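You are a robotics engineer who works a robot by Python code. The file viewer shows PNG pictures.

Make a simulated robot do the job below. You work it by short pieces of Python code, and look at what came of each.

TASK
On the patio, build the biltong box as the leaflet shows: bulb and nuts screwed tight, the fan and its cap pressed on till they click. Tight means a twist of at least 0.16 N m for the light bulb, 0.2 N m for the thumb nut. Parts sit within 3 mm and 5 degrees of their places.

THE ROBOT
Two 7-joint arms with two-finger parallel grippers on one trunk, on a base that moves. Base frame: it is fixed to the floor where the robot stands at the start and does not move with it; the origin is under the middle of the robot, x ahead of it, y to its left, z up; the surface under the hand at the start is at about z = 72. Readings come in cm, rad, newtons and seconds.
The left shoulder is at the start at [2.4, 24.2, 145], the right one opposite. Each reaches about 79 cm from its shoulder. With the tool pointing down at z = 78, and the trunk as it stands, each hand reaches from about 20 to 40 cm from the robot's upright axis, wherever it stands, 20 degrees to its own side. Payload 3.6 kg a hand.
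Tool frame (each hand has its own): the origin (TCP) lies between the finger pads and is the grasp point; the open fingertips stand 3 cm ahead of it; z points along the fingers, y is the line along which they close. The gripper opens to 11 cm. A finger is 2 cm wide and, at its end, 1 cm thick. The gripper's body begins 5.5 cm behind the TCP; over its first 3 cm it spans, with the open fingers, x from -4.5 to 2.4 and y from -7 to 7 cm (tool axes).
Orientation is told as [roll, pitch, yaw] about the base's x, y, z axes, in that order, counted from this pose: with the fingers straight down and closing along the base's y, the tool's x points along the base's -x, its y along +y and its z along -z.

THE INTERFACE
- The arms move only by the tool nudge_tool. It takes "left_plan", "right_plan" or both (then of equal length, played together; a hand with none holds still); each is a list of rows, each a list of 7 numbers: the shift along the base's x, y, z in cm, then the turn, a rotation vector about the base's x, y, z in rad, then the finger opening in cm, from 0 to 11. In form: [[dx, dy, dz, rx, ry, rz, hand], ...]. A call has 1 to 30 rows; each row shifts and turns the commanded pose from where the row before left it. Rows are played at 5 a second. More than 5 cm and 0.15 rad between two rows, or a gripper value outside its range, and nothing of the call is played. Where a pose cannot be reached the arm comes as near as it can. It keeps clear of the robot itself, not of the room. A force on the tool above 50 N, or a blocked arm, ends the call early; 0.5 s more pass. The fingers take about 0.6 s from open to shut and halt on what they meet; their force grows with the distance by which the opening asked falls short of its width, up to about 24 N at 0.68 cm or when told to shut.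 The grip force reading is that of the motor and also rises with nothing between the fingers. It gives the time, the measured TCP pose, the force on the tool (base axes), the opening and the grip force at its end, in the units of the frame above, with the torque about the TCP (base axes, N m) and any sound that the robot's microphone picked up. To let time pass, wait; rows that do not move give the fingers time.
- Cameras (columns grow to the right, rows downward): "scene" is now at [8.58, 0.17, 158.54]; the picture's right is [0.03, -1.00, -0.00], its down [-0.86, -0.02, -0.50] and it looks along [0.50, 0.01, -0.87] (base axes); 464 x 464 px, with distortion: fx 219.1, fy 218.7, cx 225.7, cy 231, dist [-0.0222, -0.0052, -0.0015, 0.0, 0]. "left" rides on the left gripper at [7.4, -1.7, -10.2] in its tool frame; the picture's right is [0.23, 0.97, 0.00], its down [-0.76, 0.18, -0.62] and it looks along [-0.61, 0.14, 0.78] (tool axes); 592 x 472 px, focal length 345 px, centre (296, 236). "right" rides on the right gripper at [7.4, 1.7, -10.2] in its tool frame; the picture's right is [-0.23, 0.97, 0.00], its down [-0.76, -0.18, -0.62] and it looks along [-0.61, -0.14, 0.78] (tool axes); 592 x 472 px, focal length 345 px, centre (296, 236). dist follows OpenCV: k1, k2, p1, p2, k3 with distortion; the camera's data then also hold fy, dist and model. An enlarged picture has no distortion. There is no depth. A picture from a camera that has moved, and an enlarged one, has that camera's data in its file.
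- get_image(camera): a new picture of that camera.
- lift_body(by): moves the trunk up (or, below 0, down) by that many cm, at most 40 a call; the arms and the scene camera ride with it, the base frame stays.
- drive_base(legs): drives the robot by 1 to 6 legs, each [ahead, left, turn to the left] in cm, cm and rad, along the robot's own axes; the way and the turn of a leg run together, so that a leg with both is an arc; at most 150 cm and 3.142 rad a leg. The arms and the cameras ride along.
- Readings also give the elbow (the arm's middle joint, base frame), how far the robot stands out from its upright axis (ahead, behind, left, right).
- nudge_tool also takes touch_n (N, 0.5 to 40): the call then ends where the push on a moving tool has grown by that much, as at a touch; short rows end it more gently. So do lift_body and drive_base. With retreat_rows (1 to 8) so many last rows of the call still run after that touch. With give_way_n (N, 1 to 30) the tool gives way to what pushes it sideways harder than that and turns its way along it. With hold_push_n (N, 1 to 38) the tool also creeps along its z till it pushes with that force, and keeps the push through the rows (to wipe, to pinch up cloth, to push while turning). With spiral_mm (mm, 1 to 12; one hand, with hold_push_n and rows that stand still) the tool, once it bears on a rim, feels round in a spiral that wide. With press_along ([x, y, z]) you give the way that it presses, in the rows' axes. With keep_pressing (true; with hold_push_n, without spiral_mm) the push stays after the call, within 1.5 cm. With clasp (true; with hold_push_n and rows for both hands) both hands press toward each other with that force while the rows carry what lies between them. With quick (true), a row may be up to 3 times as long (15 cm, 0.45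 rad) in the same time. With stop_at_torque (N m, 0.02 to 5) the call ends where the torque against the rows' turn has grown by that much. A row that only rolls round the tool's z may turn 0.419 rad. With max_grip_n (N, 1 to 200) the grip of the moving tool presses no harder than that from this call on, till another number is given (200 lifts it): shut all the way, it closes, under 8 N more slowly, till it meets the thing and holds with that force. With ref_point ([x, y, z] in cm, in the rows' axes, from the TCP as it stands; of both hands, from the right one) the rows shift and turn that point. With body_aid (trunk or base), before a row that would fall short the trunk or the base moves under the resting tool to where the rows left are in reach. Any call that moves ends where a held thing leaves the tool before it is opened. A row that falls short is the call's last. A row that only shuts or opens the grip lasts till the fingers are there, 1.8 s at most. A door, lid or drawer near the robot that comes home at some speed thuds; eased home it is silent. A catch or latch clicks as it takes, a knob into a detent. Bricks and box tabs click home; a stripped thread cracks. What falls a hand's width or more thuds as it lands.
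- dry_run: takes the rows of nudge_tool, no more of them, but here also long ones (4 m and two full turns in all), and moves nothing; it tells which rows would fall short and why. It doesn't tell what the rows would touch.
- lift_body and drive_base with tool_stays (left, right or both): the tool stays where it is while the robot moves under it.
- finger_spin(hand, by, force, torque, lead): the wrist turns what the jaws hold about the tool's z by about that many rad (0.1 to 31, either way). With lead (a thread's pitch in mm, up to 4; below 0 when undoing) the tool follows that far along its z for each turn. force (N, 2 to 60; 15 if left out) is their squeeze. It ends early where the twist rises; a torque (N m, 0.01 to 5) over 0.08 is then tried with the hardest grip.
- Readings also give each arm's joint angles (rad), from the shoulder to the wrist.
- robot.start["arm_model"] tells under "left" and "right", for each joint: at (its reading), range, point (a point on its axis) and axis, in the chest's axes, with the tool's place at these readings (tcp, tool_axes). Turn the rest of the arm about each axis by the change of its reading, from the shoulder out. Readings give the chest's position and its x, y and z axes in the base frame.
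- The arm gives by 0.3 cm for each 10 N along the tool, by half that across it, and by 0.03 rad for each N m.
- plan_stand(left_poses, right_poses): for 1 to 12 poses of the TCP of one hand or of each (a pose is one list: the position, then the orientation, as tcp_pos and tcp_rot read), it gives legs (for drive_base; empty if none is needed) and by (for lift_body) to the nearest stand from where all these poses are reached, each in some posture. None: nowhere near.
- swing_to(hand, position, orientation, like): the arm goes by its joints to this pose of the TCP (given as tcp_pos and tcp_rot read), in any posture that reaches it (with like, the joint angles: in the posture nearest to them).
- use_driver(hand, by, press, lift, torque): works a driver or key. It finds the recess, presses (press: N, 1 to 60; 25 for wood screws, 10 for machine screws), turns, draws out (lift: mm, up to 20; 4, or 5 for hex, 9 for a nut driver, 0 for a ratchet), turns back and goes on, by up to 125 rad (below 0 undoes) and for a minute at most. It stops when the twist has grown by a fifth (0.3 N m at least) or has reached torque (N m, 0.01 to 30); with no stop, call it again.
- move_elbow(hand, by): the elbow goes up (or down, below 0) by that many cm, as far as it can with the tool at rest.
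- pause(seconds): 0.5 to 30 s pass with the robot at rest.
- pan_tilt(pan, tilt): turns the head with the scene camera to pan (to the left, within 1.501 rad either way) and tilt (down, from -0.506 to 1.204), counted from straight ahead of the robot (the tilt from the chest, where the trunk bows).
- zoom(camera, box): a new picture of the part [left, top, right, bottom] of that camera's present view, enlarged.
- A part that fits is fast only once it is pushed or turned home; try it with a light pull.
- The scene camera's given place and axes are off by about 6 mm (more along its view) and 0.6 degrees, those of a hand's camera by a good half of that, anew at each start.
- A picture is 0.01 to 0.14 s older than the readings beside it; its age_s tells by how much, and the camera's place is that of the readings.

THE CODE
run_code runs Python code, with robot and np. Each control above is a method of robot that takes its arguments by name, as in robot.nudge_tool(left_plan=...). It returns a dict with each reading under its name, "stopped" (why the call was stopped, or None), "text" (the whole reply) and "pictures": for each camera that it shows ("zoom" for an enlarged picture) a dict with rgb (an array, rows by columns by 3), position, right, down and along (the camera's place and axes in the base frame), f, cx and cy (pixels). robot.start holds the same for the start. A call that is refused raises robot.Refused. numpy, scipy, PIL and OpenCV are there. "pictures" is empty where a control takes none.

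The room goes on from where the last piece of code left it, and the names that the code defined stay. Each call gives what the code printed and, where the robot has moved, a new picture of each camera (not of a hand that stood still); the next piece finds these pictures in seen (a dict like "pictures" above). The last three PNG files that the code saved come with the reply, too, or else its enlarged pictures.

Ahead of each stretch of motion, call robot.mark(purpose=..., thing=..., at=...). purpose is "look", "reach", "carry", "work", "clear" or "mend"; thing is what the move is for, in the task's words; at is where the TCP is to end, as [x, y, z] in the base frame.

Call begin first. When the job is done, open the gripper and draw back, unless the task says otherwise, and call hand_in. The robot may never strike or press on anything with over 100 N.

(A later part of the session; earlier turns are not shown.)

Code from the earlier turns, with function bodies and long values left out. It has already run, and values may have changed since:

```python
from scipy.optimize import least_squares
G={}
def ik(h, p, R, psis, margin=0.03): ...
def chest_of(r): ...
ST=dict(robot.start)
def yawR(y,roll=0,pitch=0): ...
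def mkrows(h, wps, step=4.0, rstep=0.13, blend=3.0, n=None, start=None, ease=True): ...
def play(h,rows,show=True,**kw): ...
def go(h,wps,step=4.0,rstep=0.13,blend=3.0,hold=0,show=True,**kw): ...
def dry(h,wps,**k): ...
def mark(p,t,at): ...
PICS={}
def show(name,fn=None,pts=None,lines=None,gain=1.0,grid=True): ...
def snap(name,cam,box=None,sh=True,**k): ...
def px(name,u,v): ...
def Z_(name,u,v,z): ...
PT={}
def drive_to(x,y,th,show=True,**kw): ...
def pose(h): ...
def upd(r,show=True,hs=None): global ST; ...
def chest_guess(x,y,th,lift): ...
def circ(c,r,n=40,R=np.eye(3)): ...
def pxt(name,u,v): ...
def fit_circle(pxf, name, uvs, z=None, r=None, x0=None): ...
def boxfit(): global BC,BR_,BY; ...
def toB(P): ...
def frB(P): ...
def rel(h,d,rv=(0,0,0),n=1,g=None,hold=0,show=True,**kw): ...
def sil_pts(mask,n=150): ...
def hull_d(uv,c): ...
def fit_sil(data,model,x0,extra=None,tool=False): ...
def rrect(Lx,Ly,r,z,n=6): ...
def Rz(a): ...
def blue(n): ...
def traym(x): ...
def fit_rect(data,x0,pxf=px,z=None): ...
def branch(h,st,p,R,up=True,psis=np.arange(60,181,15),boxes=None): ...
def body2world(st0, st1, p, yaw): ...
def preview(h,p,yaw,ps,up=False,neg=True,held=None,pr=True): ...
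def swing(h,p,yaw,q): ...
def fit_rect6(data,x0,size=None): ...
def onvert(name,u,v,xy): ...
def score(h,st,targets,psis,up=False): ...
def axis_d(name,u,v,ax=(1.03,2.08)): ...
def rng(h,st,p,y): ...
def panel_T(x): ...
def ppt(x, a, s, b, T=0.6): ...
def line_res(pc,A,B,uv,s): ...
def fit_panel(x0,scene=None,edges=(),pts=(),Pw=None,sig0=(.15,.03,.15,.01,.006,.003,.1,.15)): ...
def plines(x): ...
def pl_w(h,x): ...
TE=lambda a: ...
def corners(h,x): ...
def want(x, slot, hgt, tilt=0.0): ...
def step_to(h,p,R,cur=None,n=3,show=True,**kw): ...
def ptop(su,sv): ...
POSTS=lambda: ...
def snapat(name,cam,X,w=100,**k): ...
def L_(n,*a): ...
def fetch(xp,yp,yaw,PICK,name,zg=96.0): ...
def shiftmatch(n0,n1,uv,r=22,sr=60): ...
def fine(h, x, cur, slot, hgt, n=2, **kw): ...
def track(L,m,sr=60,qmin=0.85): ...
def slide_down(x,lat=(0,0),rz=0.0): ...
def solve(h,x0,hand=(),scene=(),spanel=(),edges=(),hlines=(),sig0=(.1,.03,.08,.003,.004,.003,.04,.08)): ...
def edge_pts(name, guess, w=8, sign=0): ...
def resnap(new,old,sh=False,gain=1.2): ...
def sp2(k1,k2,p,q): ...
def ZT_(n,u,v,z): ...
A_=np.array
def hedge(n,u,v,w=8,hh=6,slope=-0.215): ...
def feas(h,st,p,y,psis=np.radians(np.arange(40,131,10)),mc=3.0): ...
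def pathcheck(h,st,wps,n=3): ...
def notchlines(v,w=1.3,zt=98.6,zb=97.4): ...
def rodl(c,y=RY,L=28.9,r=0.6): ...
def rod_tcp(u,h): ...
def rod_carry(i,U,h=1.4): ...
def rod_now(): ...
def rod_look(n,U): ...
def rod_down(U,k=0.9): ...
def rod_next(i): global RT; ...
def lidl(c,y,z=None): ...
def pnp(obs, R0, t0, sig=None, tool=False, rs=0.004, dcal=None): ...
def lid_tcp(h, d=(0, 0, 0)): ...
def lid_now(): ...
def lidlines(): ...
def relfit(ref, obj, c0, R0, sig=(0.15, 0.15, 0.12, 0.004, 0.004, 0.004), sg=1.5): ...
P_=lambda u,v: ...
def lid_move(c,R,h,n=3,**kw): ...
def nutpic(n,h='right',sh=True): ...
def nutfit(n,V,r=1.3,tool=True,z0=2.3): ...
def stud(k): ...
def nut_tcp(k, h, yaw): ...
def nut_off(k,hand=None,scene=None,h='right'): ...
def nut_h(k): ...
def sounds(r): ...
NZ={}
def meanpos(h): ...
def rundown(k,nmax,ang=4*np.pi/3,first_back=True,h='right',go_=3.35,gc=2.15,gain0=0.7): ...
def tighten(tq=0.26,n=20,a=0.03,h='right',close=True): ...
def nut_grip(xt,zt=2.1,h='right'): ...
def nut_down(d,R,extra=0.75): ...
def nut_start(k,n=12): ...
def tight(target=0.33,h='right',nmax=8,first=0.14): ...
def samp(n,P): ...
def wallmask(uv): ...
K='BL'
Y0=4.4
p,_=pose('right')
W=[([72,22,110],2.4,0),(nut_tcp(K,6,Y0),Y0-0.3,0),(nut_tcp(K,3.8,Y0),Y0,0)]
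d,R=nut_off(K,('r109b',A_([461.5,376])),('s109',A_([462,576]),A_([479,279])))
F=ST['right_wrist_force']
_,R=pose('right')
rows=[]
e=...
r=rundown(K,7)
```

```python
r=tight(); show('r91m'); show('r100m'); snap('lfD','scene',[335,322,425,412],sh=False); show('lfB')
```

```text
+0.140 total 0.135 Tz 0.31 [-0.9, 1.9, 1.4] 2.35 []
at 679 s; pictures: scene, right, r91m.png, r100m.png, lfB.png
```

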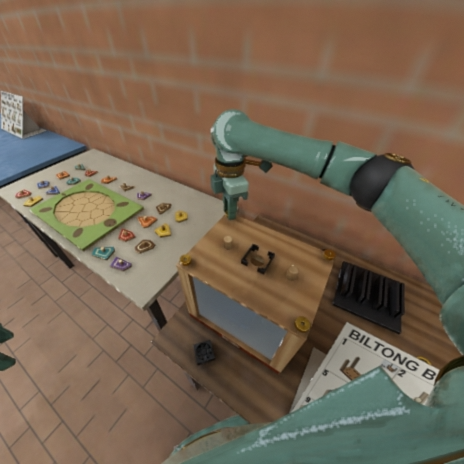

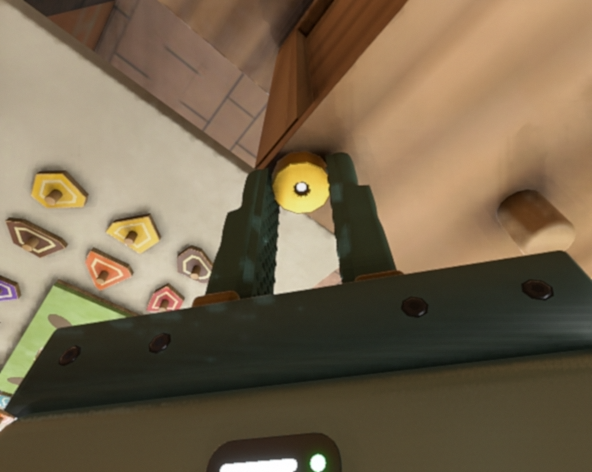

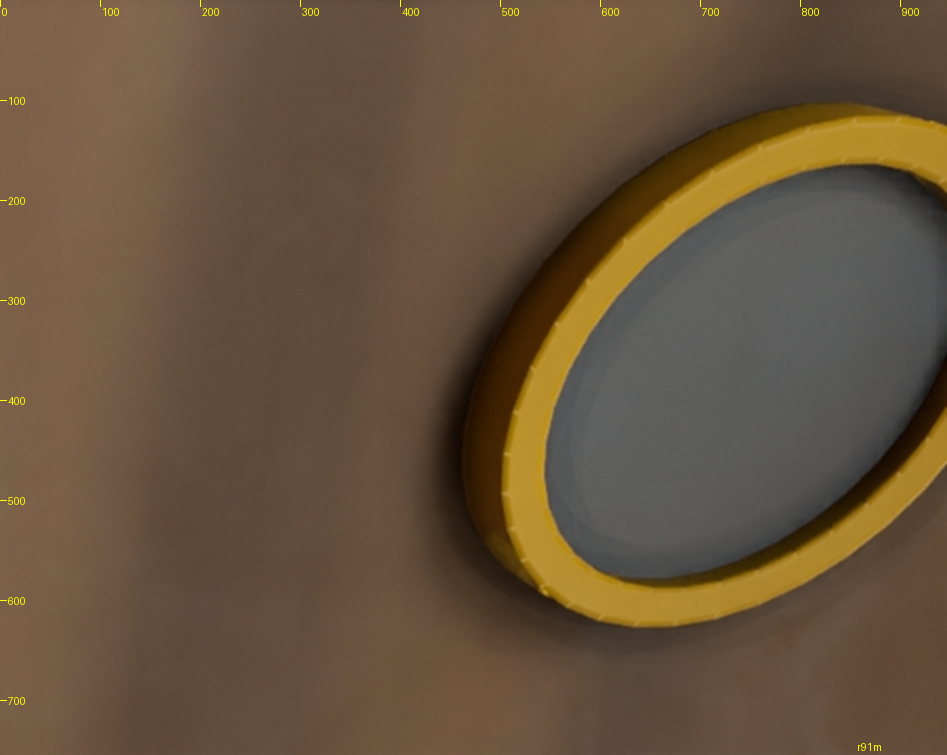

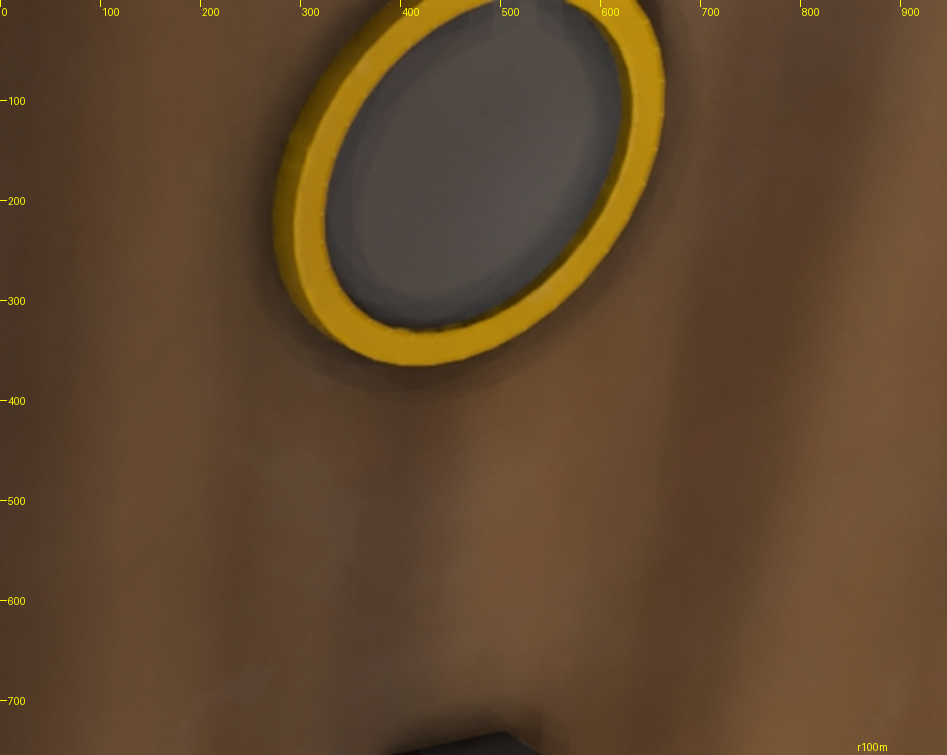

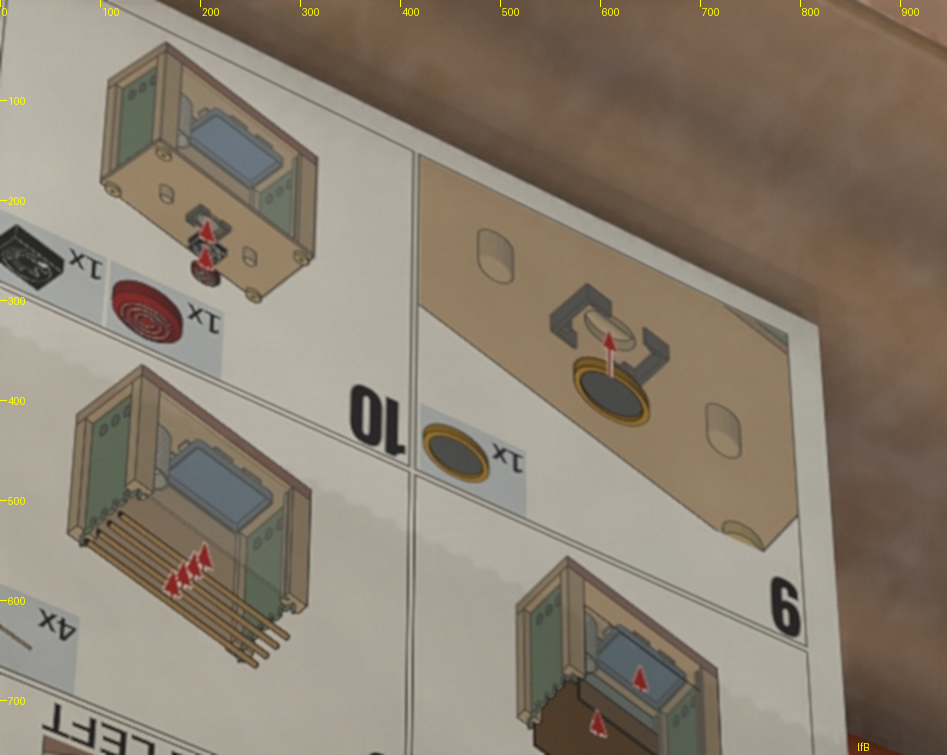

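```python
r=tight(0.32,nmax=2,first=0.05)
top=[(502,493),(523,562),(600,621),(680,626),(800,585),(900,511),(515,411),(586,281),(710,172),(856,116),(900,117)]
for z in(72.5,72.7):
    x,e=fit_circle(px,'r91m',top,z=z); print(z,np.round(x,3),round(e,3),[np.round(onvert('r91m',u,v,Z_('r91m',u2,v2,z)),2) for (u,v),(u2,v2) in [((478,372),(515,411))]])
    print(fit_circle(px,'r91m',[(463,450),(478,372),(540,258),(620,188),(710,130),(800,104)],r=x[2],x0=[x[0],x[1],72.1]))
    print(fit_circle(px,'r100m',[(294,220),(345,345),(415,366),(520,332),(620,230),(665,100),(320,125),(400,20)],z=z))
p,R=pose('right')
mark('clear','thumb nut',p+[0,0,5])
play('right',[[0,0,0,0,0,0,3.8]],show=False)
MC=np.array([60.5,-16.8,72.65]); mark('reach','mesh ring',[MC[0],MC[1],75.1])
r=go('right',[(p+[0,0,5],None,3.8),([69,20,109],2.0,5),([67,-5,104],1.6,6.2),([62,-15.5,96],1.53,6.2)])
```

```text
+0.050 total 0.046 Tz 0.33 [-0.3, -0.6, 1.6] 2.35 [] 
72.5 [ 60.515 -16.591   2.415] 0.019 [array([ 62.77, -17.2 ,  71.54])]
(array([ 60.303, -16.444,  71.262]), np.float64(0.03867842352674922))
(array([ 60.652, -16.91 ,   2.4  ]), np.float64(0.01928080826418288))
72.7 [ 60.637 -16.679   2.399] 0.019 [array([ 62.88, -17.29,  71.74])]
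(array([ 60.427, -16.533,  71.47 ]), np.float64(0.03841142810195386))
(array([ 60.567, -16.857,   2.39 ]), np.float64(0.019200854296560266))
right joints allow a turn about the tool's z of: [3.665, -2.618]
right [ 62.08 -15.48  96.04] rot [-0.004 -0.005  1.528] (read [61.89, -15.29, 96.08] ) F [0.7, 0.8, 0.7] T [0.0, -0.01, 0.0] gap 6.19 gf 0.0 
   q [1.702, 2.386, -1.902, 2.021, 1.868, -1.545, -0.541] elbow [36.45, -27.32, 123.09] psi [94, (14.2, 'leaf1')]
   t 685.4 base [9.74, 14.69, 0.875] chest [12.13, 17.74, 125.02]
at 685 s; pictures: scene, right
```

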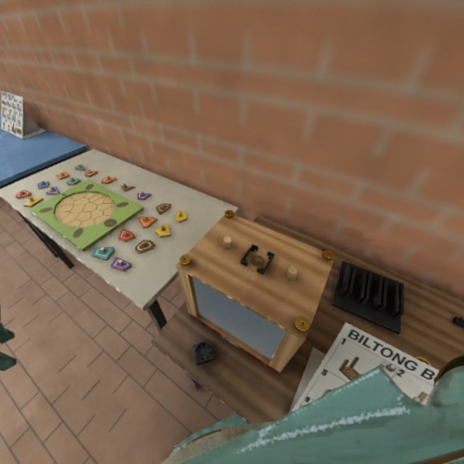

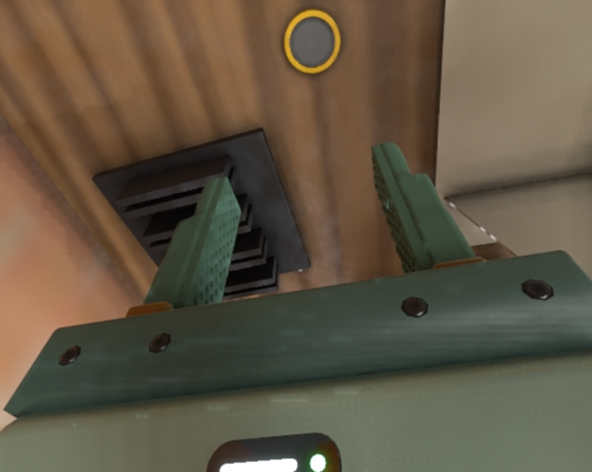

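```python
MC=np.array([60.58,-16.8,72.65])
def clear_now(h='right'):
    c,Rc=chest_of(ST); p,R=pose(h); S=c+Rc@G[h]['S']; E=np.array(ST[h+'_elbow']); W_=p-19*R[:,2]
    t=np.linspace(0,1,25)[:,None]; P=np.vstack([S+(E-S)*t,E+(W_-E)*t]); L=PT['leafTL']+(PT['leafTR']-PT['leafTL'])*np.linspace(0,1,40)[:,None]
    return np.linalg.norm(P[:,None]-L[None],axis=2).min()
dry('right',[([MC[0],MC[1],86],1.53,6.2),([MC[0],MC[1],75.0],1.53,6.2)])
r=go('right',[([MC[0],MC[1],87],1.53,6.2)]); print('axis to leaflet edge',clear_now())
if clear_now()>13.5:
    r=go('right',[([MC[0],MC[1],81],1.53,6.2)],step=3); print('axis to leaflet edge',clear_now())
snapat('r112a','right',MC,130)
```

```text
7 rows: every row is in reach
right joints allow a turn about the tool's z of: [3.665, -2.269]
right [ 60.7  -16.64  87.14] rot [0.    0.003 1.531] (read [60.57, -16.54, 87.27] ) F [-0.5, 0.4, -0.1] T [-0.01, -0.02, 0.02] gap 6.19 gf 0.0 
   q [1.799, 2.354, -2.211, 1.901, 1.635, -1.286, -0.648] elbow [37.52, -26.99, 120.38] psi [100, (7.6, 'leaf1')]
   t 686.7 base [9.74, 14.69, 0.875] chest [12.1, 17.76, 124.71]
axis to leaflet edge 14.631475931153155
right joints allow a turn about the tool's z of: [3.665, -2.269]
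right [ 60.52 -16.92  80.99] rot [0.    0.003 1.528] (read [60.44, -16.75, 80.9] ) F [0.4, 0.5, 0.4] T [0.03, -0.01, 0.01] gap 6.19 gf 0.0 
   q [1.974, 2.33, -2.447, 1.751, 1.51, -1.168, -0.705] elbow [38.55, -25.85, 116.39] psi [101, (3.2, 'leaf1')]
   t 688.0 base [9.74, 14.69, 0.875] chest [12.13, 17.71, 125.0]
axis to leaflet edge 10.461188716815105
at 688 s; pictures: scene, right, r112a.png
```

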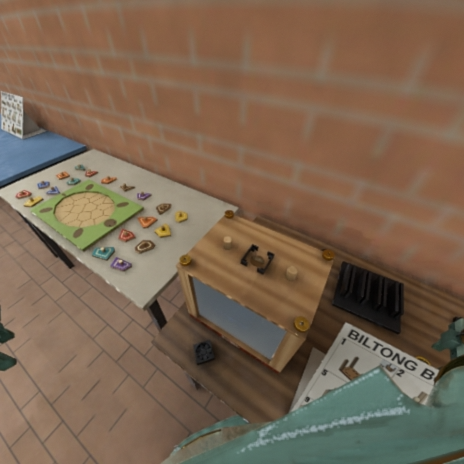

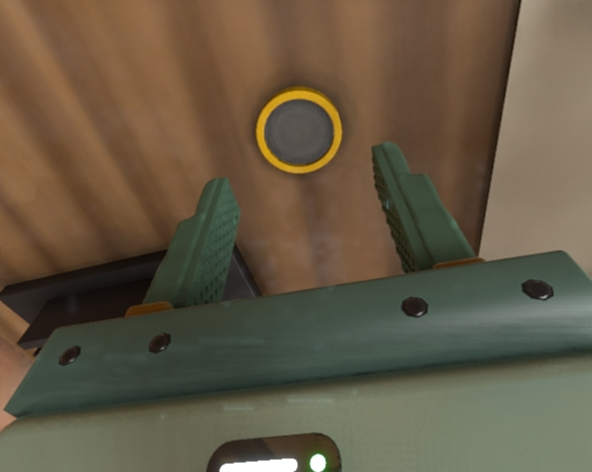

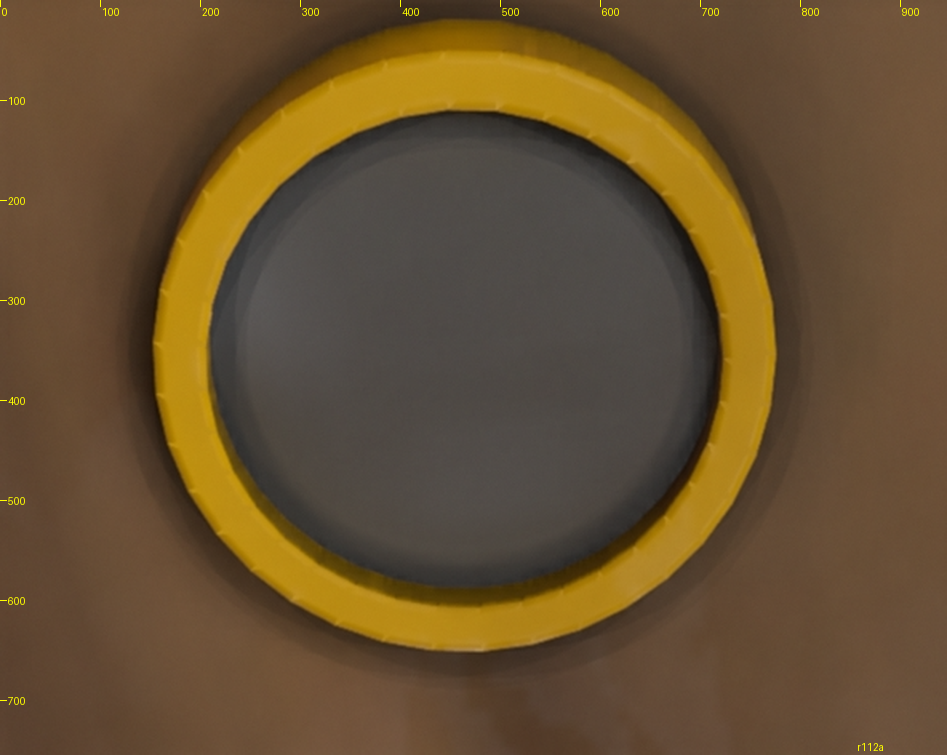

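```python
def opts(h,p,yaw,st=None,psis=range(60,171,10)):
    c,Rc=chest_of(ST) if st is None else chest_guess(*st); R=yawR(yaw); p=np.array(p,float); S=c+Rc@G[h]['S']; W_=p-19*R[:,2]
    L=PT['leafTL']+(PT['leafTR']-PT['leafTL'])*np.linspace(0,1,40)[:,None]; t=np.linspace(0,1,25)[:,None]
    for ps,q,E in ik(h,Rc.T@(p-c),Rc.T@R,np.radians(list(psis)),0.0):
        if q[5]<0:
            E=c+Rc@E; P=np.vstack([S+(E-S)*t,E+(W_-E)*t]); print(round(np.degrees(ps)),np.round(q,2),np.round(E),np.linalg.norm(P[:,None]-L[None],axis=2).min().round(1))
opts('right',[MC[0],MC[1],75.0],1.53); print(); opts('right',[MC[0],MC[1],81.0],1.53,psis=range(90,161,10))
rim=[(153,345),(169,445),(216,535),(290,602),(383,642),(487,651),(640,600),(733,503),(776,355),(753,236),(585,81),(444,50),(282,110),(203,191)]
xm,e=fit_circle(px,'r112a',rim,r=2.4,x0=[60.5,-16.8,72.6]); print(xm,e)
print(onvert('r112a',455,19,Z_('r112a',460,50,xm[2])))
print(fit_circle(pxt,'r112a',rim,r=2.4,x0=[0,0,8]))
```

```text
60 [-0.62  0.44  0.8   1.56  1.27 -1.59 -0.92] [ 33. -19. 103.] 0.5
70 [-0.71  0.53  0.71  1.56  1.32 -1.46 -0.88] [ 34. -21. 105.] 1.8
80 [-0.8   0.62  0.63  1.56  1.36 -1.34 -0.84] [ 36. -22. 108.] 3.5
80 [ 2.34  2.52 -2.51  1.56  1.36 -1.34 -0.84] [ 36. -22. 108.] 3.5
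90 [-0.88  0.72  0.55  1.56  1.4  -1.2  -0.81] [ 38. -23. 110.] 5.2
100 [-0.97  0.82  0.48  1.56  1.43 -1.06 -0.79] [ 40. -24. 113.] 7.0
110 [-1.05  0.93  0.41  1.56  1.47 -0.92 -0.77] [ 42. -24. 115.] 8.8
120 [-1.12  1.04  0.35  1.56  1.5  -0.78 -0.75] [ 45. -24. 117.] 10.3
170 [-0.89  1.62 -0.55  1.56  2.4  -0.06 -1.41] [ 57. -15. 123.] 15.0

90 [-1.04  0.71  0.74  1.75  1.49 -1.33 -0.72] [ 36. -25. 113.] 8.8
90 [ 2.1   2.43 -2.4   1.75  1.49 -1.33 -0.72] [ 36. -25. 113.] 8.8
100 [ 1.98  2.33 -2.44  1.75  1.52 -1.18 -0.71] [ 38. -26. 116.] 10.4
110 [ 1.86  2.23 -2.46  1.75  1.54 -1.02 -0.7 ] [ 41. -26. 119.] 12.0
120 [ 1.72  2.13 -2.47  1.75  1.56 -0.86 -0.7 ] [ 43. -25. 122.] 13.2
130 [ 1.55  2.03 -2.44  1.75  1.59 -0.7  -0.7 ] [ 46. -24. 124.] 14.2
140 [ 1.33  1.94 -2.36  1.75  1.62 -0.54 -0.71] [ 49. -23. 126.] 14.9
150 [ 1.02  1.85 -2.18  1.75  1.68 -0.38 -0.74] [ 52. -21. 127.] 15.4
160 [ 0.56  1.8  -1.85  1.75  1.79 -0.22 -0.82] [ 54. -18. 128.] 15.6
[ 60.639 -16.868  72.732] 0.03449374957339435
[ 60.066 -19.218  71.973]
(array([-0.075, -0.113,  8.244]), np.float64(0.03359551286265283))
at 688 s; pictures: none, as the robot has not moved
```

```python
import inspect
snap('s113','scene'); snap('r113','right')
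```

```text
at 688 s; pictures: s113.png, r113.png
```

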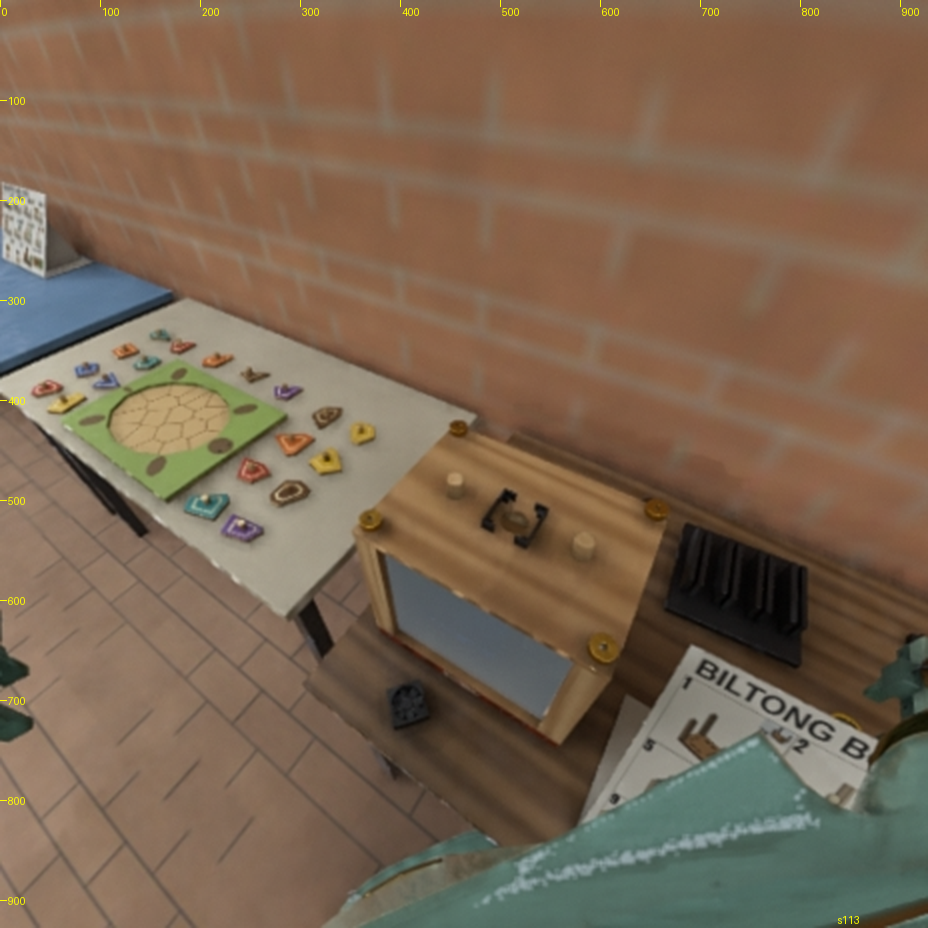

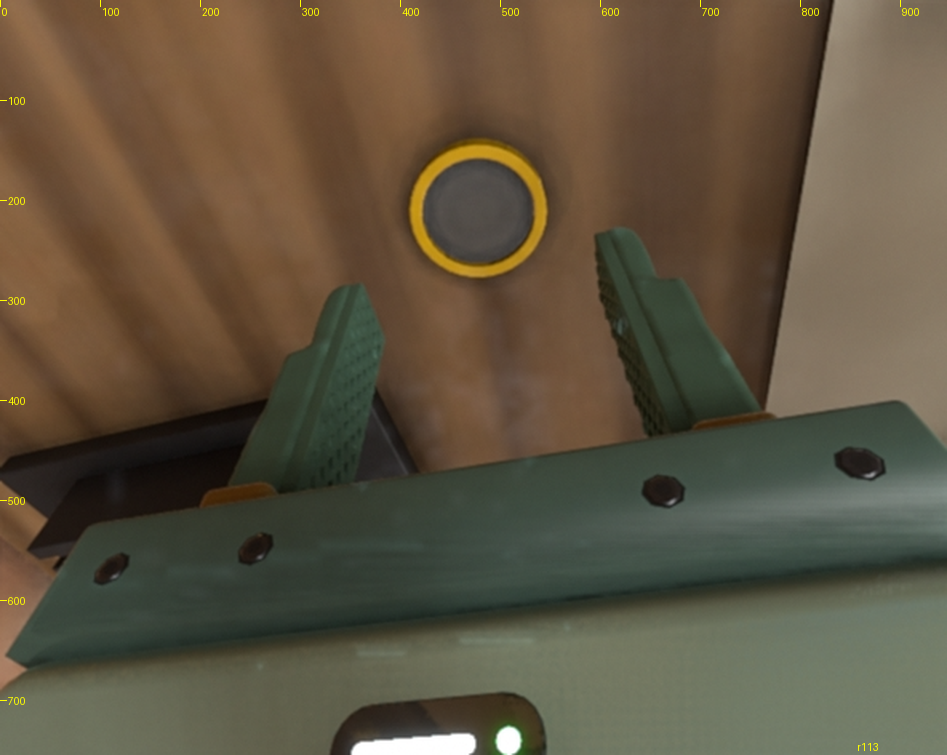

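```python
pm=[60.6,-16.9,75.1]
for st in [(9.74,14.69,0.875,-20),(9.74,14.69,0.875,-16),(9.8,8,0.84,-20),(10,2,0.8,-20),(10,-4,0.785,-20),(10,-4,0.785,-16)]:
    print(st); opts('right',pm,1.53,st=st,psis=range(90,171,10))
print('now'); opts('right',pose('right')[0],1.53,psis=range(90,171,10))
print(chest_guess(9.74,14.69,0.875,-20),chest_of(ST))
```

```text
(9.74, 14.69, 0.875, -20)
90 [-0.88  0.72  0.54  1.56  1.39 -1.2  -0.81] [ 38. -24. 110.] 5.4
100 [-0.96  0.83  0.47  1.56  1.43 -1.06 -0.78] [ 40. -24. 113.] 7.2
110 [-1.03  0.93  0.4   1.56  1.47 -0.92 -0.76] [ 42. -24. 115.] 8.9
120 [-1.11  1.04  0.34  1.56  1.5  -0.78 -0.75] [ 45. -24. 117.] 10.5
170 [-1.06  1.62 -0.38  1.56  2.39 -0.06 -1.39] [ 57. -15. 123.] 15.0
(9.74, 14.69, 0.875, -16)
90 [-0.75  0.72  0.42  1.4   1.35 -1.12 -0.88] [ 38. -22. 112.] 6.3
100 [-0.81  0.83  0.32  1.4   1.4  -1.   -0.85] [ 40. -23. 114.] 7.9
110 [-0.85  0.93  0.21  1.4   1.45 -0.87 -0.82] [ 43. -23. 116.] 9.3
120 [-0.88  1.04  0.1   1.4   1.5  -0.74 -0.8 ] [ 45. -23. 118.] 10.7
130 [-0.89  1.14 -0.03  1.4   1.55 -0.61 -0.79] [ 47. -22. 119.] 11.9
140 [-0.86  1.25 -0.19  1.4   1.62 -0.47 -0.8 ] [ 50. -21. 121.] 12.9
150 [-0.73  1.35 -0.46  1.4   1.71 -0.34 -0.83] [ 52. -19. 122.] 13.7
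160 [-0.31  1.44 -1.01  1.4   1.88 -0.2  -0.94] [ 54. -17. 122.] 14.4
160 [ 2.83  1.7   2.13  1.4   1.88 -0.2  -0.94] [ 54. -17. 122.] 14.4
170 [ 0.55  1.45 -2.    1.4   2.5  -0.09 -1.49] [ 56. -15. 123.] 14.8
(9.8, 8, 0.84, -20)
90 [-0.78  0.85  0.34  1.68  1.31 -1.22 -0.51] [ 41. -30. 110.] 6.5
100 [-0.84  0.97  0.27  1.68  1.33 -1.08 -0.47] [ 43. -30. 113.] 8.6
110 [-0.9   1.1   0.19  1.68  1.34 -0.94 -0.43] [ 46. -30. 115.] 10.5
120 [-0.94  1.22  0.12  1.68  1.35 -0.79 -0.38] [ 48. -29. 117.] 12.1
130 [-0.98  1.34  0.03  1.68  1.34 -0.65 -0.33] [ 51. -28. 119.] 13.3
140 [-0.93  1.47 -0.14  1.68  1.32 -0.5  -0.26] [ 54. -26. 121.] 14.2
150 [ 1.35  1.54 -2.54  1.68  1.27 -0.36 -0.16] [ 56. -23. 122.] 14.9
(10, 2, 0.8, -20)
90 [-0.56  1.    0.05  1.74  1.27 -1.23 -0.25] [ 44. -35. 110.] 8.2
100 [-0.56  1.13 -0.07  1.74  1.28 -1.1  -0.2 ] [ 47. -35. 112.] 10.4
110 [-0.51  1.25 -0.24  1.74  1.28 -0.96 -0.15] [ 50. -34. 115.] 12.3
120 [-0.32  1.37 -0.54  1.74  1.27 -0.81 -0.09] [ 52. -33. 117.] 13.7
130 [ 0.36  1.45 -1.33  1.74  1.25 -0.67 -0.01] [ 55. -31. 119.] 14.6
140 [ 1.3   1.41 -2.38  1.74  1.2  -0.53  0.08] [ 57. -28. 121.] 15.2
(10, -4, 0.785, -20)
90 [-0.24  1.09 -0.33  1.76  1.26 -1.25 -0.04] [ 49. -38. 110.] 10.3
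100 [-0.1   1.21 -0.57  1.76  1.26 -1.11  0.02] [ 51. -37. 112.] 12.5
110 [ 0.19  1.3  -0.96  1.76  1.27 -0.97  0.07] [ 54. -36. 115.] 13.9
120 [ 0.69  1.34 -1.57  1.76  1.26 -0.83  0.14] [ 56. -34. 117.] 14.9
130 [ 1.2   1.3  -2.17  1.76  1.23 -0.69  0.21] [ 58. -32. 119.] 15.4
(10, -4, 0.785, -16)
90 [-0.12  1.02 -0.48  1.6   1.21 -1.16 -0.11] [ 48. -37. 111.] 10.7
100 [ 0.02  1.12 -0.73  1.6   1.23 -1.04 -0.05] [ 51. -36. 114.] 12.5
110 [ 0.26  1.19 -1.07  1.6   1.24 -0.91  0.01] [ 53. -35. 116.] 13.8
120 [ 0.59  1.23 -1.51  1.6   1.24 -0.78  0.07] [ 55. -33. 118.] 14.7
130 [ 0.93  1.21 -1.96  1.6   1.24 -0.65  0.15] [ 57. -31. 119.] 15.3
140 [ 1.2   1.14 -2.33  1.6   1.2  -0.52  0.24] [ 59. -28. 121.] 15.6
now
90 [-1.04  0.71  0.74  1.74  1.49 -1.33 -0.73] [ 36. -25. 113.] 8.7
90 [ 2.1   2.43 -2.4   1.74  1.49 -1.33 -0.73] [ 36. -25. 113.] 8.7
100 [ 1.98  2.34 -2.44  1.74  1.52 -1.18 -0.71] [ 38. -26. 116.] 10.4
110 [ 1.86  2.24 -2.46  1.74  1.54 -1.02 -0.71] [ 41. -26. 119.] 11.9
120 [ 1.72  2.14 -2.47  1.74  1.56 -0.86 -0.7 ] [ 43. -25. 122.] 13.2
130 [ 1.55  2.04 -2.44  1.74  1.59 -0.7  -0.7 ] [ 46. -24. 124.] 14.1
140 [ 1.34  1.94 -2.36  1.74  1.63 -0.54 -0.71] [ 49. -23. 126.] 14.9
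150 [ 1.03  1.86 -2.19  1.74  1.68 -0.38 -0.74] [ 51. -21. 127.] 15.3
160 [ 0.57  1.8  -1.86  1.74  1.79 -0.22 -0.83] [ 54. -18. 128.] 15.6
170 [-0.02  1.79 -1.41  1.74  2.35 -0.07 -1.36] [ 56. -15. 129.] 15.7
(array([ 12.029,  17.43 , 125.26 ]), array([[ 0.638, -0.768,  0.062],
       [ 0.764,  0.641,  0.074],
       [-0.097,  0.   ,  0.995]])) (array([ 12.13,  17.71, 125.  ]), array([[ 0.637, -0.769,  0.062],
       [ 0.765,  0.64 ,  0.075],
       [-0.098,  0.   ,  0.995]]))
at 688 s; pictures: none, as the robot has not moved
```

```python
for st in [(9.74,14.69,0.875,-24),(9.74,14.69,0.875,-26),(9.74,14.69,0.875,-28)]:
    print(st,np.round(chest_guess(*st)[0],1)); opts('right',pm,1.53,st=st,psis=range(110,171,10))
print('place')
pb=frB(-0.14,0.03); print(pb)
pb=np.r_[pb[:2],102.7]
for st in [(9.74,14.69,0.875,-20),(9.74,14.69,0.875,-26),(9.74,14.69,0.875,-10),(9.74,14.69,0.875,0)]:
    for y in (BY+np.pi/2,): rng('right',st,pb,y)
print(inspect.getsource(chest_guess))
```

```text
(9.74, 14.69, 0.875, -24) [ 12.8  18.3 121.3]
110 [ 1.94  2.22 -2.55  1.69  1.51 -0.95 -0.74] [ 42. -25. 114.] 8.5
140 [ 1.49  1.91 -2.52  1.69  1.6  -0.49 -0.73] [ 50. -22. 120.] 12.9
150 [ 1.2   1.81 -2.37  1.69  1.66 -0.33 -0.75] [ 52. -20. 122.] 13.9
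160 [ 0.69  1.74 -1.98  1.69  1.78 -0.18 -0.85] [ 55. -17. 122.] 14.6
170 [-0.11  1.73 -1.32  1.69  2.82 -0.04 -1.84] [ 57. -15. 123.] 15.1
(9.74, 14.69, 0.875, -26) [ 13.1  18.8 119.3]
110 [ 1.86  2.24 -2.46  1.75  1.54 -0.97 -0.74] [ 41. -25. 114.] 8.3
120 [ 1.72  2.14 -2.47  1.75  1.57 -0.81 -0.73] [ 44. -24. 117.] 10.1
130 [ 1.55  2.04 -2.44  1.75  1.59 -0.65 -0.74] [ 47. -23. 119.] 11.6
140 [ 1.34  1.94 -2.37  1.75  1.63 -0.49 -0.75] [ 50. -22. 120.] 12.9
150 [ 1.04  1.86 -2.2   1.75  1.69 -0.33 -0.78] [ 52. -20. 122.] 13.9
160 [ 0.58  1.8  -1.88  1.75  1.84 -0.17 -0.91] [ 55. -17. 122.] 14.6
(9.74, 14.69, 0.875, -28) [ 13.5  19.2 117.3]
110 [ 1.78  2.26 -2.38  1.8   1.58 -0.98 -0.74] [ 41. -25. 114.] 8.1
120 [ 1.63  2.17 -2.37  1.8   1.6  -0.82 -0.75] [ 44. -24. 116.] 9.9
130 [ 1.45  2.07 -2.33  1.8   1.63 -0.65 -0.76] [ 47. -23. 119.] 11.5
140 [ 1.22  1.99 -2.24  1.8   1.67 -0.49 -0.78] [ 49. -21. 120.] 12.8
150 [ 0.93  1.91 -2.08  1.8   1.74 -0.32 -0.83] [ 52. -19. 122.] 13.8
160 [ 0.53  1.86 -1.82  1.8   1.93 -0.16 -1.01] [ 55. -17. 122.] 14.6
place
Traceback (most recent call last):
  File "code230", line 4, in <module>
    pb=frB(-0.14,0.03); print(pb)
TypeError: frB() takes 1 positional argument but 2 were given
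at 688 s; pictures: none, as the robot has not moved
```

```python
pb=frB([-0.14,0.03,102.7]); print(pb)
for st in [(9.74,14.69,0.875,-20),(9.74,14.69,0.875,-26),(9.74,14.69,0.875,-10),(9.74,14.69,0.875,0),(10,-4,0.785,-20),(10,-4,0.785,-10)]:
    for y in (BY+np.pi/2,): rng('right',st,pb,y)
```

```text
[ 50.948  32.196 102.7  ]
(9.74, 14.69, 0.875, -20) [ 51.  32. 103.] y 1.53 d 35 down 60-130 [1.8, 0.9, -1.8, 2.1, 2.1, -1.7, 1.1] | up 120-120 [-1.0, 2.4, 0.8, 2.1, 2.1, -1.3, 0.9]
(9.74, 14.69, 0.875, -26) [ 51.  32. 103.] y 1.53 d 33 down 70-130 [2.0, 0.9, -1.8, 2.2, 2.3, -1.8, 1.1] | up 110-120 [-0.7, 2.4, 0.9, 2.2, 2.3, -1.4, 0.9]
(9.74, 14.69, 0.875, -10) [ 51.  32. 103.] y 1.53 d 38 down 40-130 [1.3, 0.8, -1.6, 2.0, 1.8, -1.7, 1.0] | up -
(9.74, 14.69, 0.875, 0) [ 51.  32. 103.] y 1.53 d 44 down 20-130 [0.9, 0.7, -1.4, 1.7, 1.5, -1.6, 0.8] | up -
(10, -4, 0.785, -20) [ 51.  32. 103.] y 1.53 d 53 down 40-140 [1.6, 0.2, -1.6, 1.2, 2.1, -1.9, 0.9] | up -
(10, -4, 0.785, -10) [ 51.  32. 103.] y 1.53 d 56 down 20-140 [1.3, 0.1, -1.5, 0.9, 1.8, -1.7, 0.7] | up -
at 688 s; pictures: none, as the robot has not moved
```

```python
mark('reach','mesh ring',[60.62,-16.88,75.1])
r=upd(robot.move_elbow(hand='right',by=8.5),True,['right']); print('clear',clear_now())
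if not r['stopped'] and clear_now()>12.5:
    r=upd(robot.lift_body(by=-4.7),True,['right']); print('clear',clear_now())
snap('r114','right',[200,90,400,250])
```

```text
right [ 60.45 -16.91  80.91] rot [0.    0.004 1.529] (read [60.42, -16.79, 80.91] ) F [1.0, -0.3, 0.2] T [-0.01, -0.01, 0.02] gap 6.19 gf 0.0 
   q [1.491, 2.0, -2.428, 1.751, 1.585, -0.646, -0.688] elbow [47.07, -23.84, 124.75] psi [133, (7.0, 'leaf1')]
   t 689.3 base [9.74, 14.69, 0.875] chest [12.1, 17.6, 125.09]
clear 14.374830517018216
right [ 60.46 -16.98  76.34] rot [-0.002  0.001  1.53 ] (read [60.3, -16.84, 76.37] ) F [-0.6, 0.6, 0.9] T [0.01, 0.0, 0.0] gap 6.19 gf 0.1 
   q [0.623, 1.806, -1.915, 1.754, 1.782, -0.18, -0.857] elbow [54.91, -17.39, 123.48] psi [160, (7.2, 'leaf1')]
   t 690.5 base [9.74, 14.69, 0.875] chest [12.85, 18.57, 120.39]
clear 14.661396982843407
at 690 s; pictures: scene, right, left, r114.png
```

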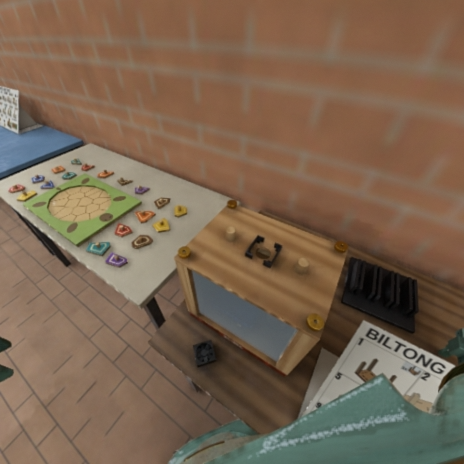

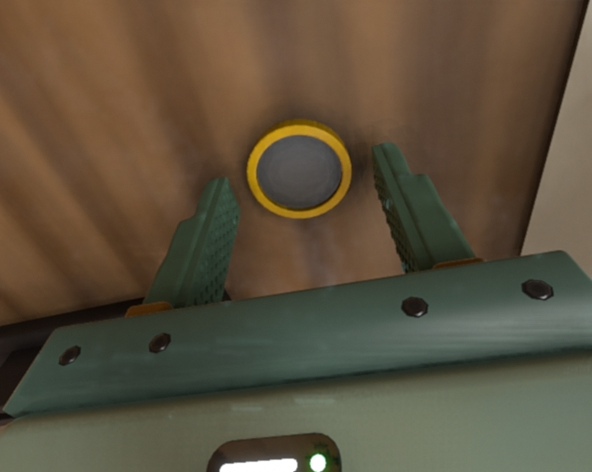

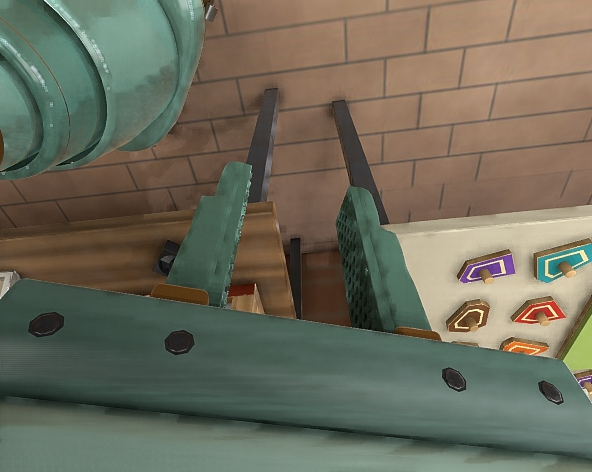

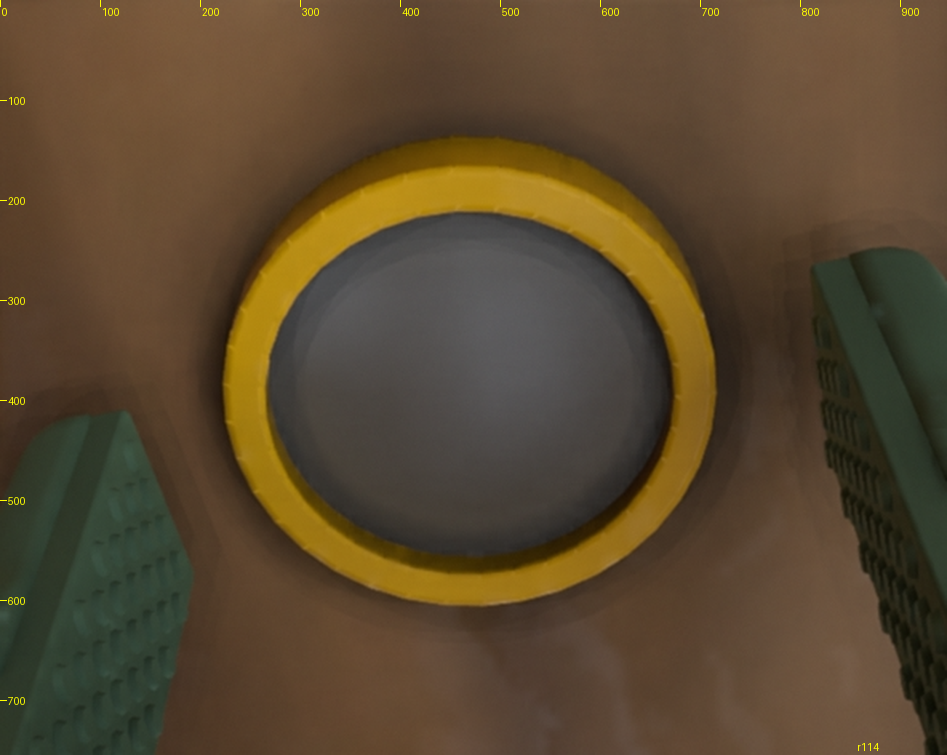

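```python
top=[(470,166),(600,196),(690,290),(716,385),(690,490),(600,574),(470,605),(340,573),(250,480),(223,380),(250,285),(340,200)]
x,e=fit_circle(pxt,'r114',top,r=2.40,x0=[0,0,3.6]); print(x,e)
bot=[(470,136),(380,152),(560,150),(310,196),(630,192)]
def zb(uv):
    f=lambda z: np.linalg.norm(ZT_('r114',*uv,z[0])[:2]-x[:2])-2.4
    return least_squares(f,[4.2]).x[0]
print([round(zb(u),2) for u in bot])
p,R=pose('right'); print(p+R@np.array(x))
show('r114',lines=[ (circ(np.array(x),2.4))@R.T+p ])
```

```text
[-0.101 -0.117  3.65 ] 0.0283556292229572
[np.float64(4.37), np.float64(4.38), np.float64(4.41), np.float64(4.28), np.float64(4.34)]
[ 60.584 -16.892  72.687]
at 690 s; pictures: r114.png
```

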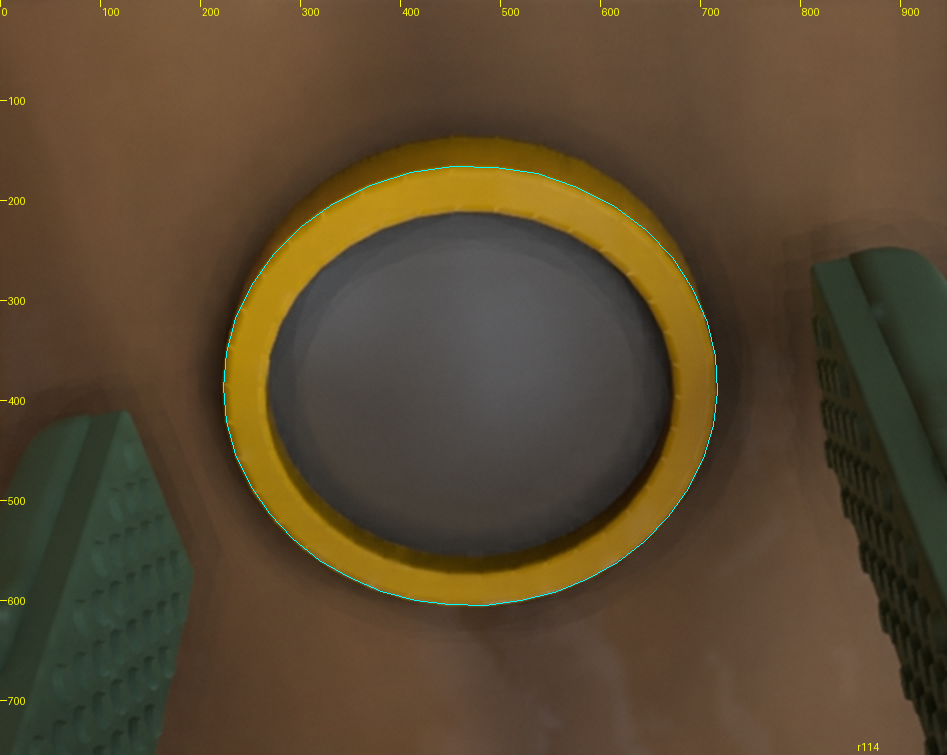

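```python
r=rel('right',[0.12,0.09,-1.24],n=3,g=5.6,touch_n=6)
if not r['stopped']:
    r=play('right',[[0,0,0,0,0,0,0.0]]*2,max_grip_n=16)
print(clear_now())
snap('r115','right',[200,90,400,250])
```

```text
right joints allow a turn about the tool's z of: [4.887, -2.094]
right [ 60.67 -16.85  75.04] rot [-0.     0.003  1.528] (read [60.71, -16.74, 75.08] ) F [-0.5, 0.1, 0.1] T [-0.01, 0.0, -0.03] gap 5.61 gf 0.1 
   q [0.634, 1.765, -1.937, 1.714, 1.808, -0.162, -0.88] elbow [55.18, -17.14, 122.47] psi [161, (7.2, 'leaf1')]
   t 691.7 base [9.74, 14.69, 0.875] chest [12.91, 18.76, 120.37]
right joints allow a turn about the tool's z of: [4.887, -2.094]
right [ 60.52 -16.83  74.95] rot [0.001 0.003 1.53 ] (read [60.6, -16.74, 75.03] ) F [-0.4, 0.0, -0.1] T [-0.03, 0.02, 0.01] gap 4.71 gf 14.5 
   q [0.634, 1.763, -1.936, 1.712, 1.81, -0.168, -0.878] elbow [55.18, -17.14, 122.47] psi [160, (7.3, 'leaf1')]
   t 692.6 base [9.74, 14.69, 0.875] chest [12.91, 18.77, 120.36]
14.567095595957696
at 693 s; pictures: scene, right, r115.png
```

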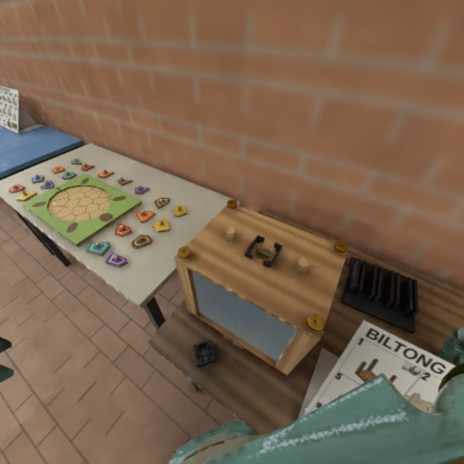

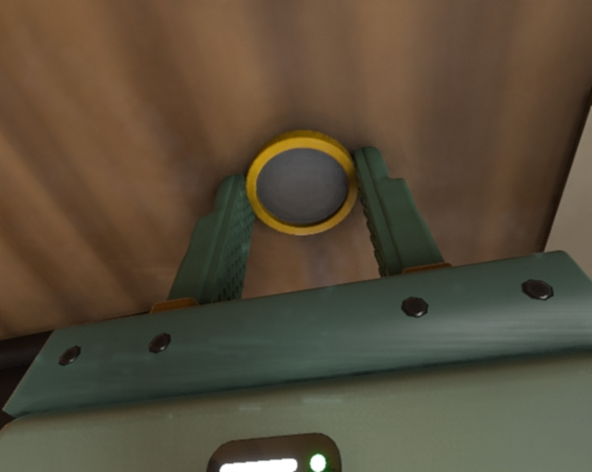

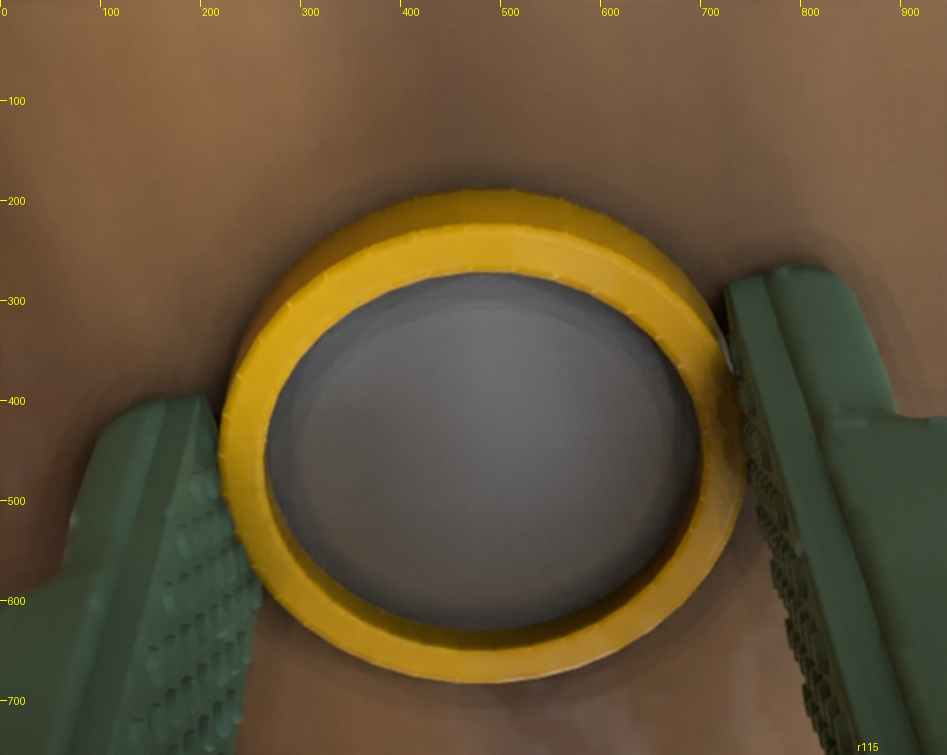

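```python
yP=BY+np.pi/2
wp=[([60.55,-16.83,82],None,0),([60.3,-14,98],None,0),([58.5,0,107.5],None,0),([50.95,32.2,107.5],yP,0)]
dry('right',wp)
st=(9.74,14.69,0.875,-24.7)
rng('right',st,[50.95,32.2,107.5],yP); rng('right',st,[50.95,32.2,102.7],yP)
for y in (-0.9,0.0,0.7): rng('left',st,[34,37.8,75.5],y)
for y in (yP,yP-np.pi): rng('left',st,[50.95,32.2,104],y)
print([k for k in PICS if 'leaf' in k.lower() or k.startswith('L')][:40])
```

```text
20 rows: every row is in reach
(9.74, 14.69, 0.875, -24.7) [ 51.  32. 108.] y 1.53 d 34 down 70-130 [2.1, 0.9, -1.8, 2.1, 2.4, -1.8, 1.1] | up 100-120 [-0.9, 2.3, 1.1, 2.1, 2.4, -1.6, 1.0]
(9.74, 14.69, 0.875, -24.7) [ 51.  32. 103.] y 1.53 d 33 down 70-130 [2.0, 0.9, -1.8, 2.2, 2.2, -1.7, 1.1] | up 110-120 [-0.8, 2.4, 0.9, 2.2, 2.2, -1.3, 0.9]
(9.74, 14.69, 0.875, -24.7) [34. 38. 76.] y -0.9 d 46 down 20-130 [1.1, 0.1, -1.8, 1.6, 1.4, -1.6, 0.3] | up -
(9.74, 14.69, 0.875, -24.7) [34. 38. 76.] y 0.0 d 46 down 20-130 [1.1, 0.1, -1.8, 1.6, 1.4, -1.6, 1.2] | up -
(9.74, 14.69, 0.875, -24.7) [34. 38. 76.] y 0.7 d 46 down 20-130 [1.1, 0.1, -1.8, 1.6, 1.4, -1.6, 1.9] | up -
(9.74, 14.69, 0.875, -24.7) [ 51.  32. 104.] y 1.53 d 56 down - | up -
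(9.74, 14.69, 0.875, -24.7) [ 51.  32. 104.] y -1.61 d 56 down - | up -
['s_leaf']
at 693 s; pictures: scene
```

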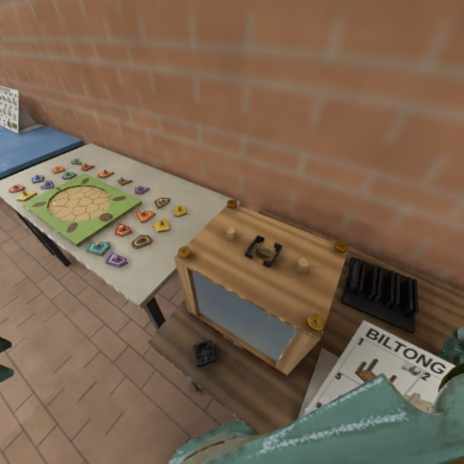

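```python
mark('carry','mesh ring',[50.95,32.2,102.7])
wp=[([60.55,-16.83,82],None,0),([60.3,-14,98],None,0),([58.5,0,107.5],None,0),([52,27.5,107.5],yP,0),([50.95,32.2,105.3],yP,0)]
r=go('right',wp)
print(clear_now())
snap('r116','right',[170,70,430,278]); snapat('s116','scene',[51,32.2,101.5],70)
```

```text
right joints allow a turn about the tool's z of: [2.269, -4.189]
right [ 50.82  32.15 105.31] rot [0.001 0.003 1.528] (read [50.93, 32.25, 105.44] ) F [-0.5, -0.2, 0.1] T [-0.01, 0.03, 0.02] gap 4.71 gf 14.0 
   q [-0.623, 2.436, 0.763, 2.173, 2.346, -1.293, 0.827] elbow [59.02, 7.29, 136.52] psi [125, (15.8, 'leaf1')]
   t 697.4 base [9.74, 14.69, 0.875] chest [12.92, 18.72, 120.01]
25.005600092214816
at 697 s; pictures: scene, right, r116.png, s116.png
```

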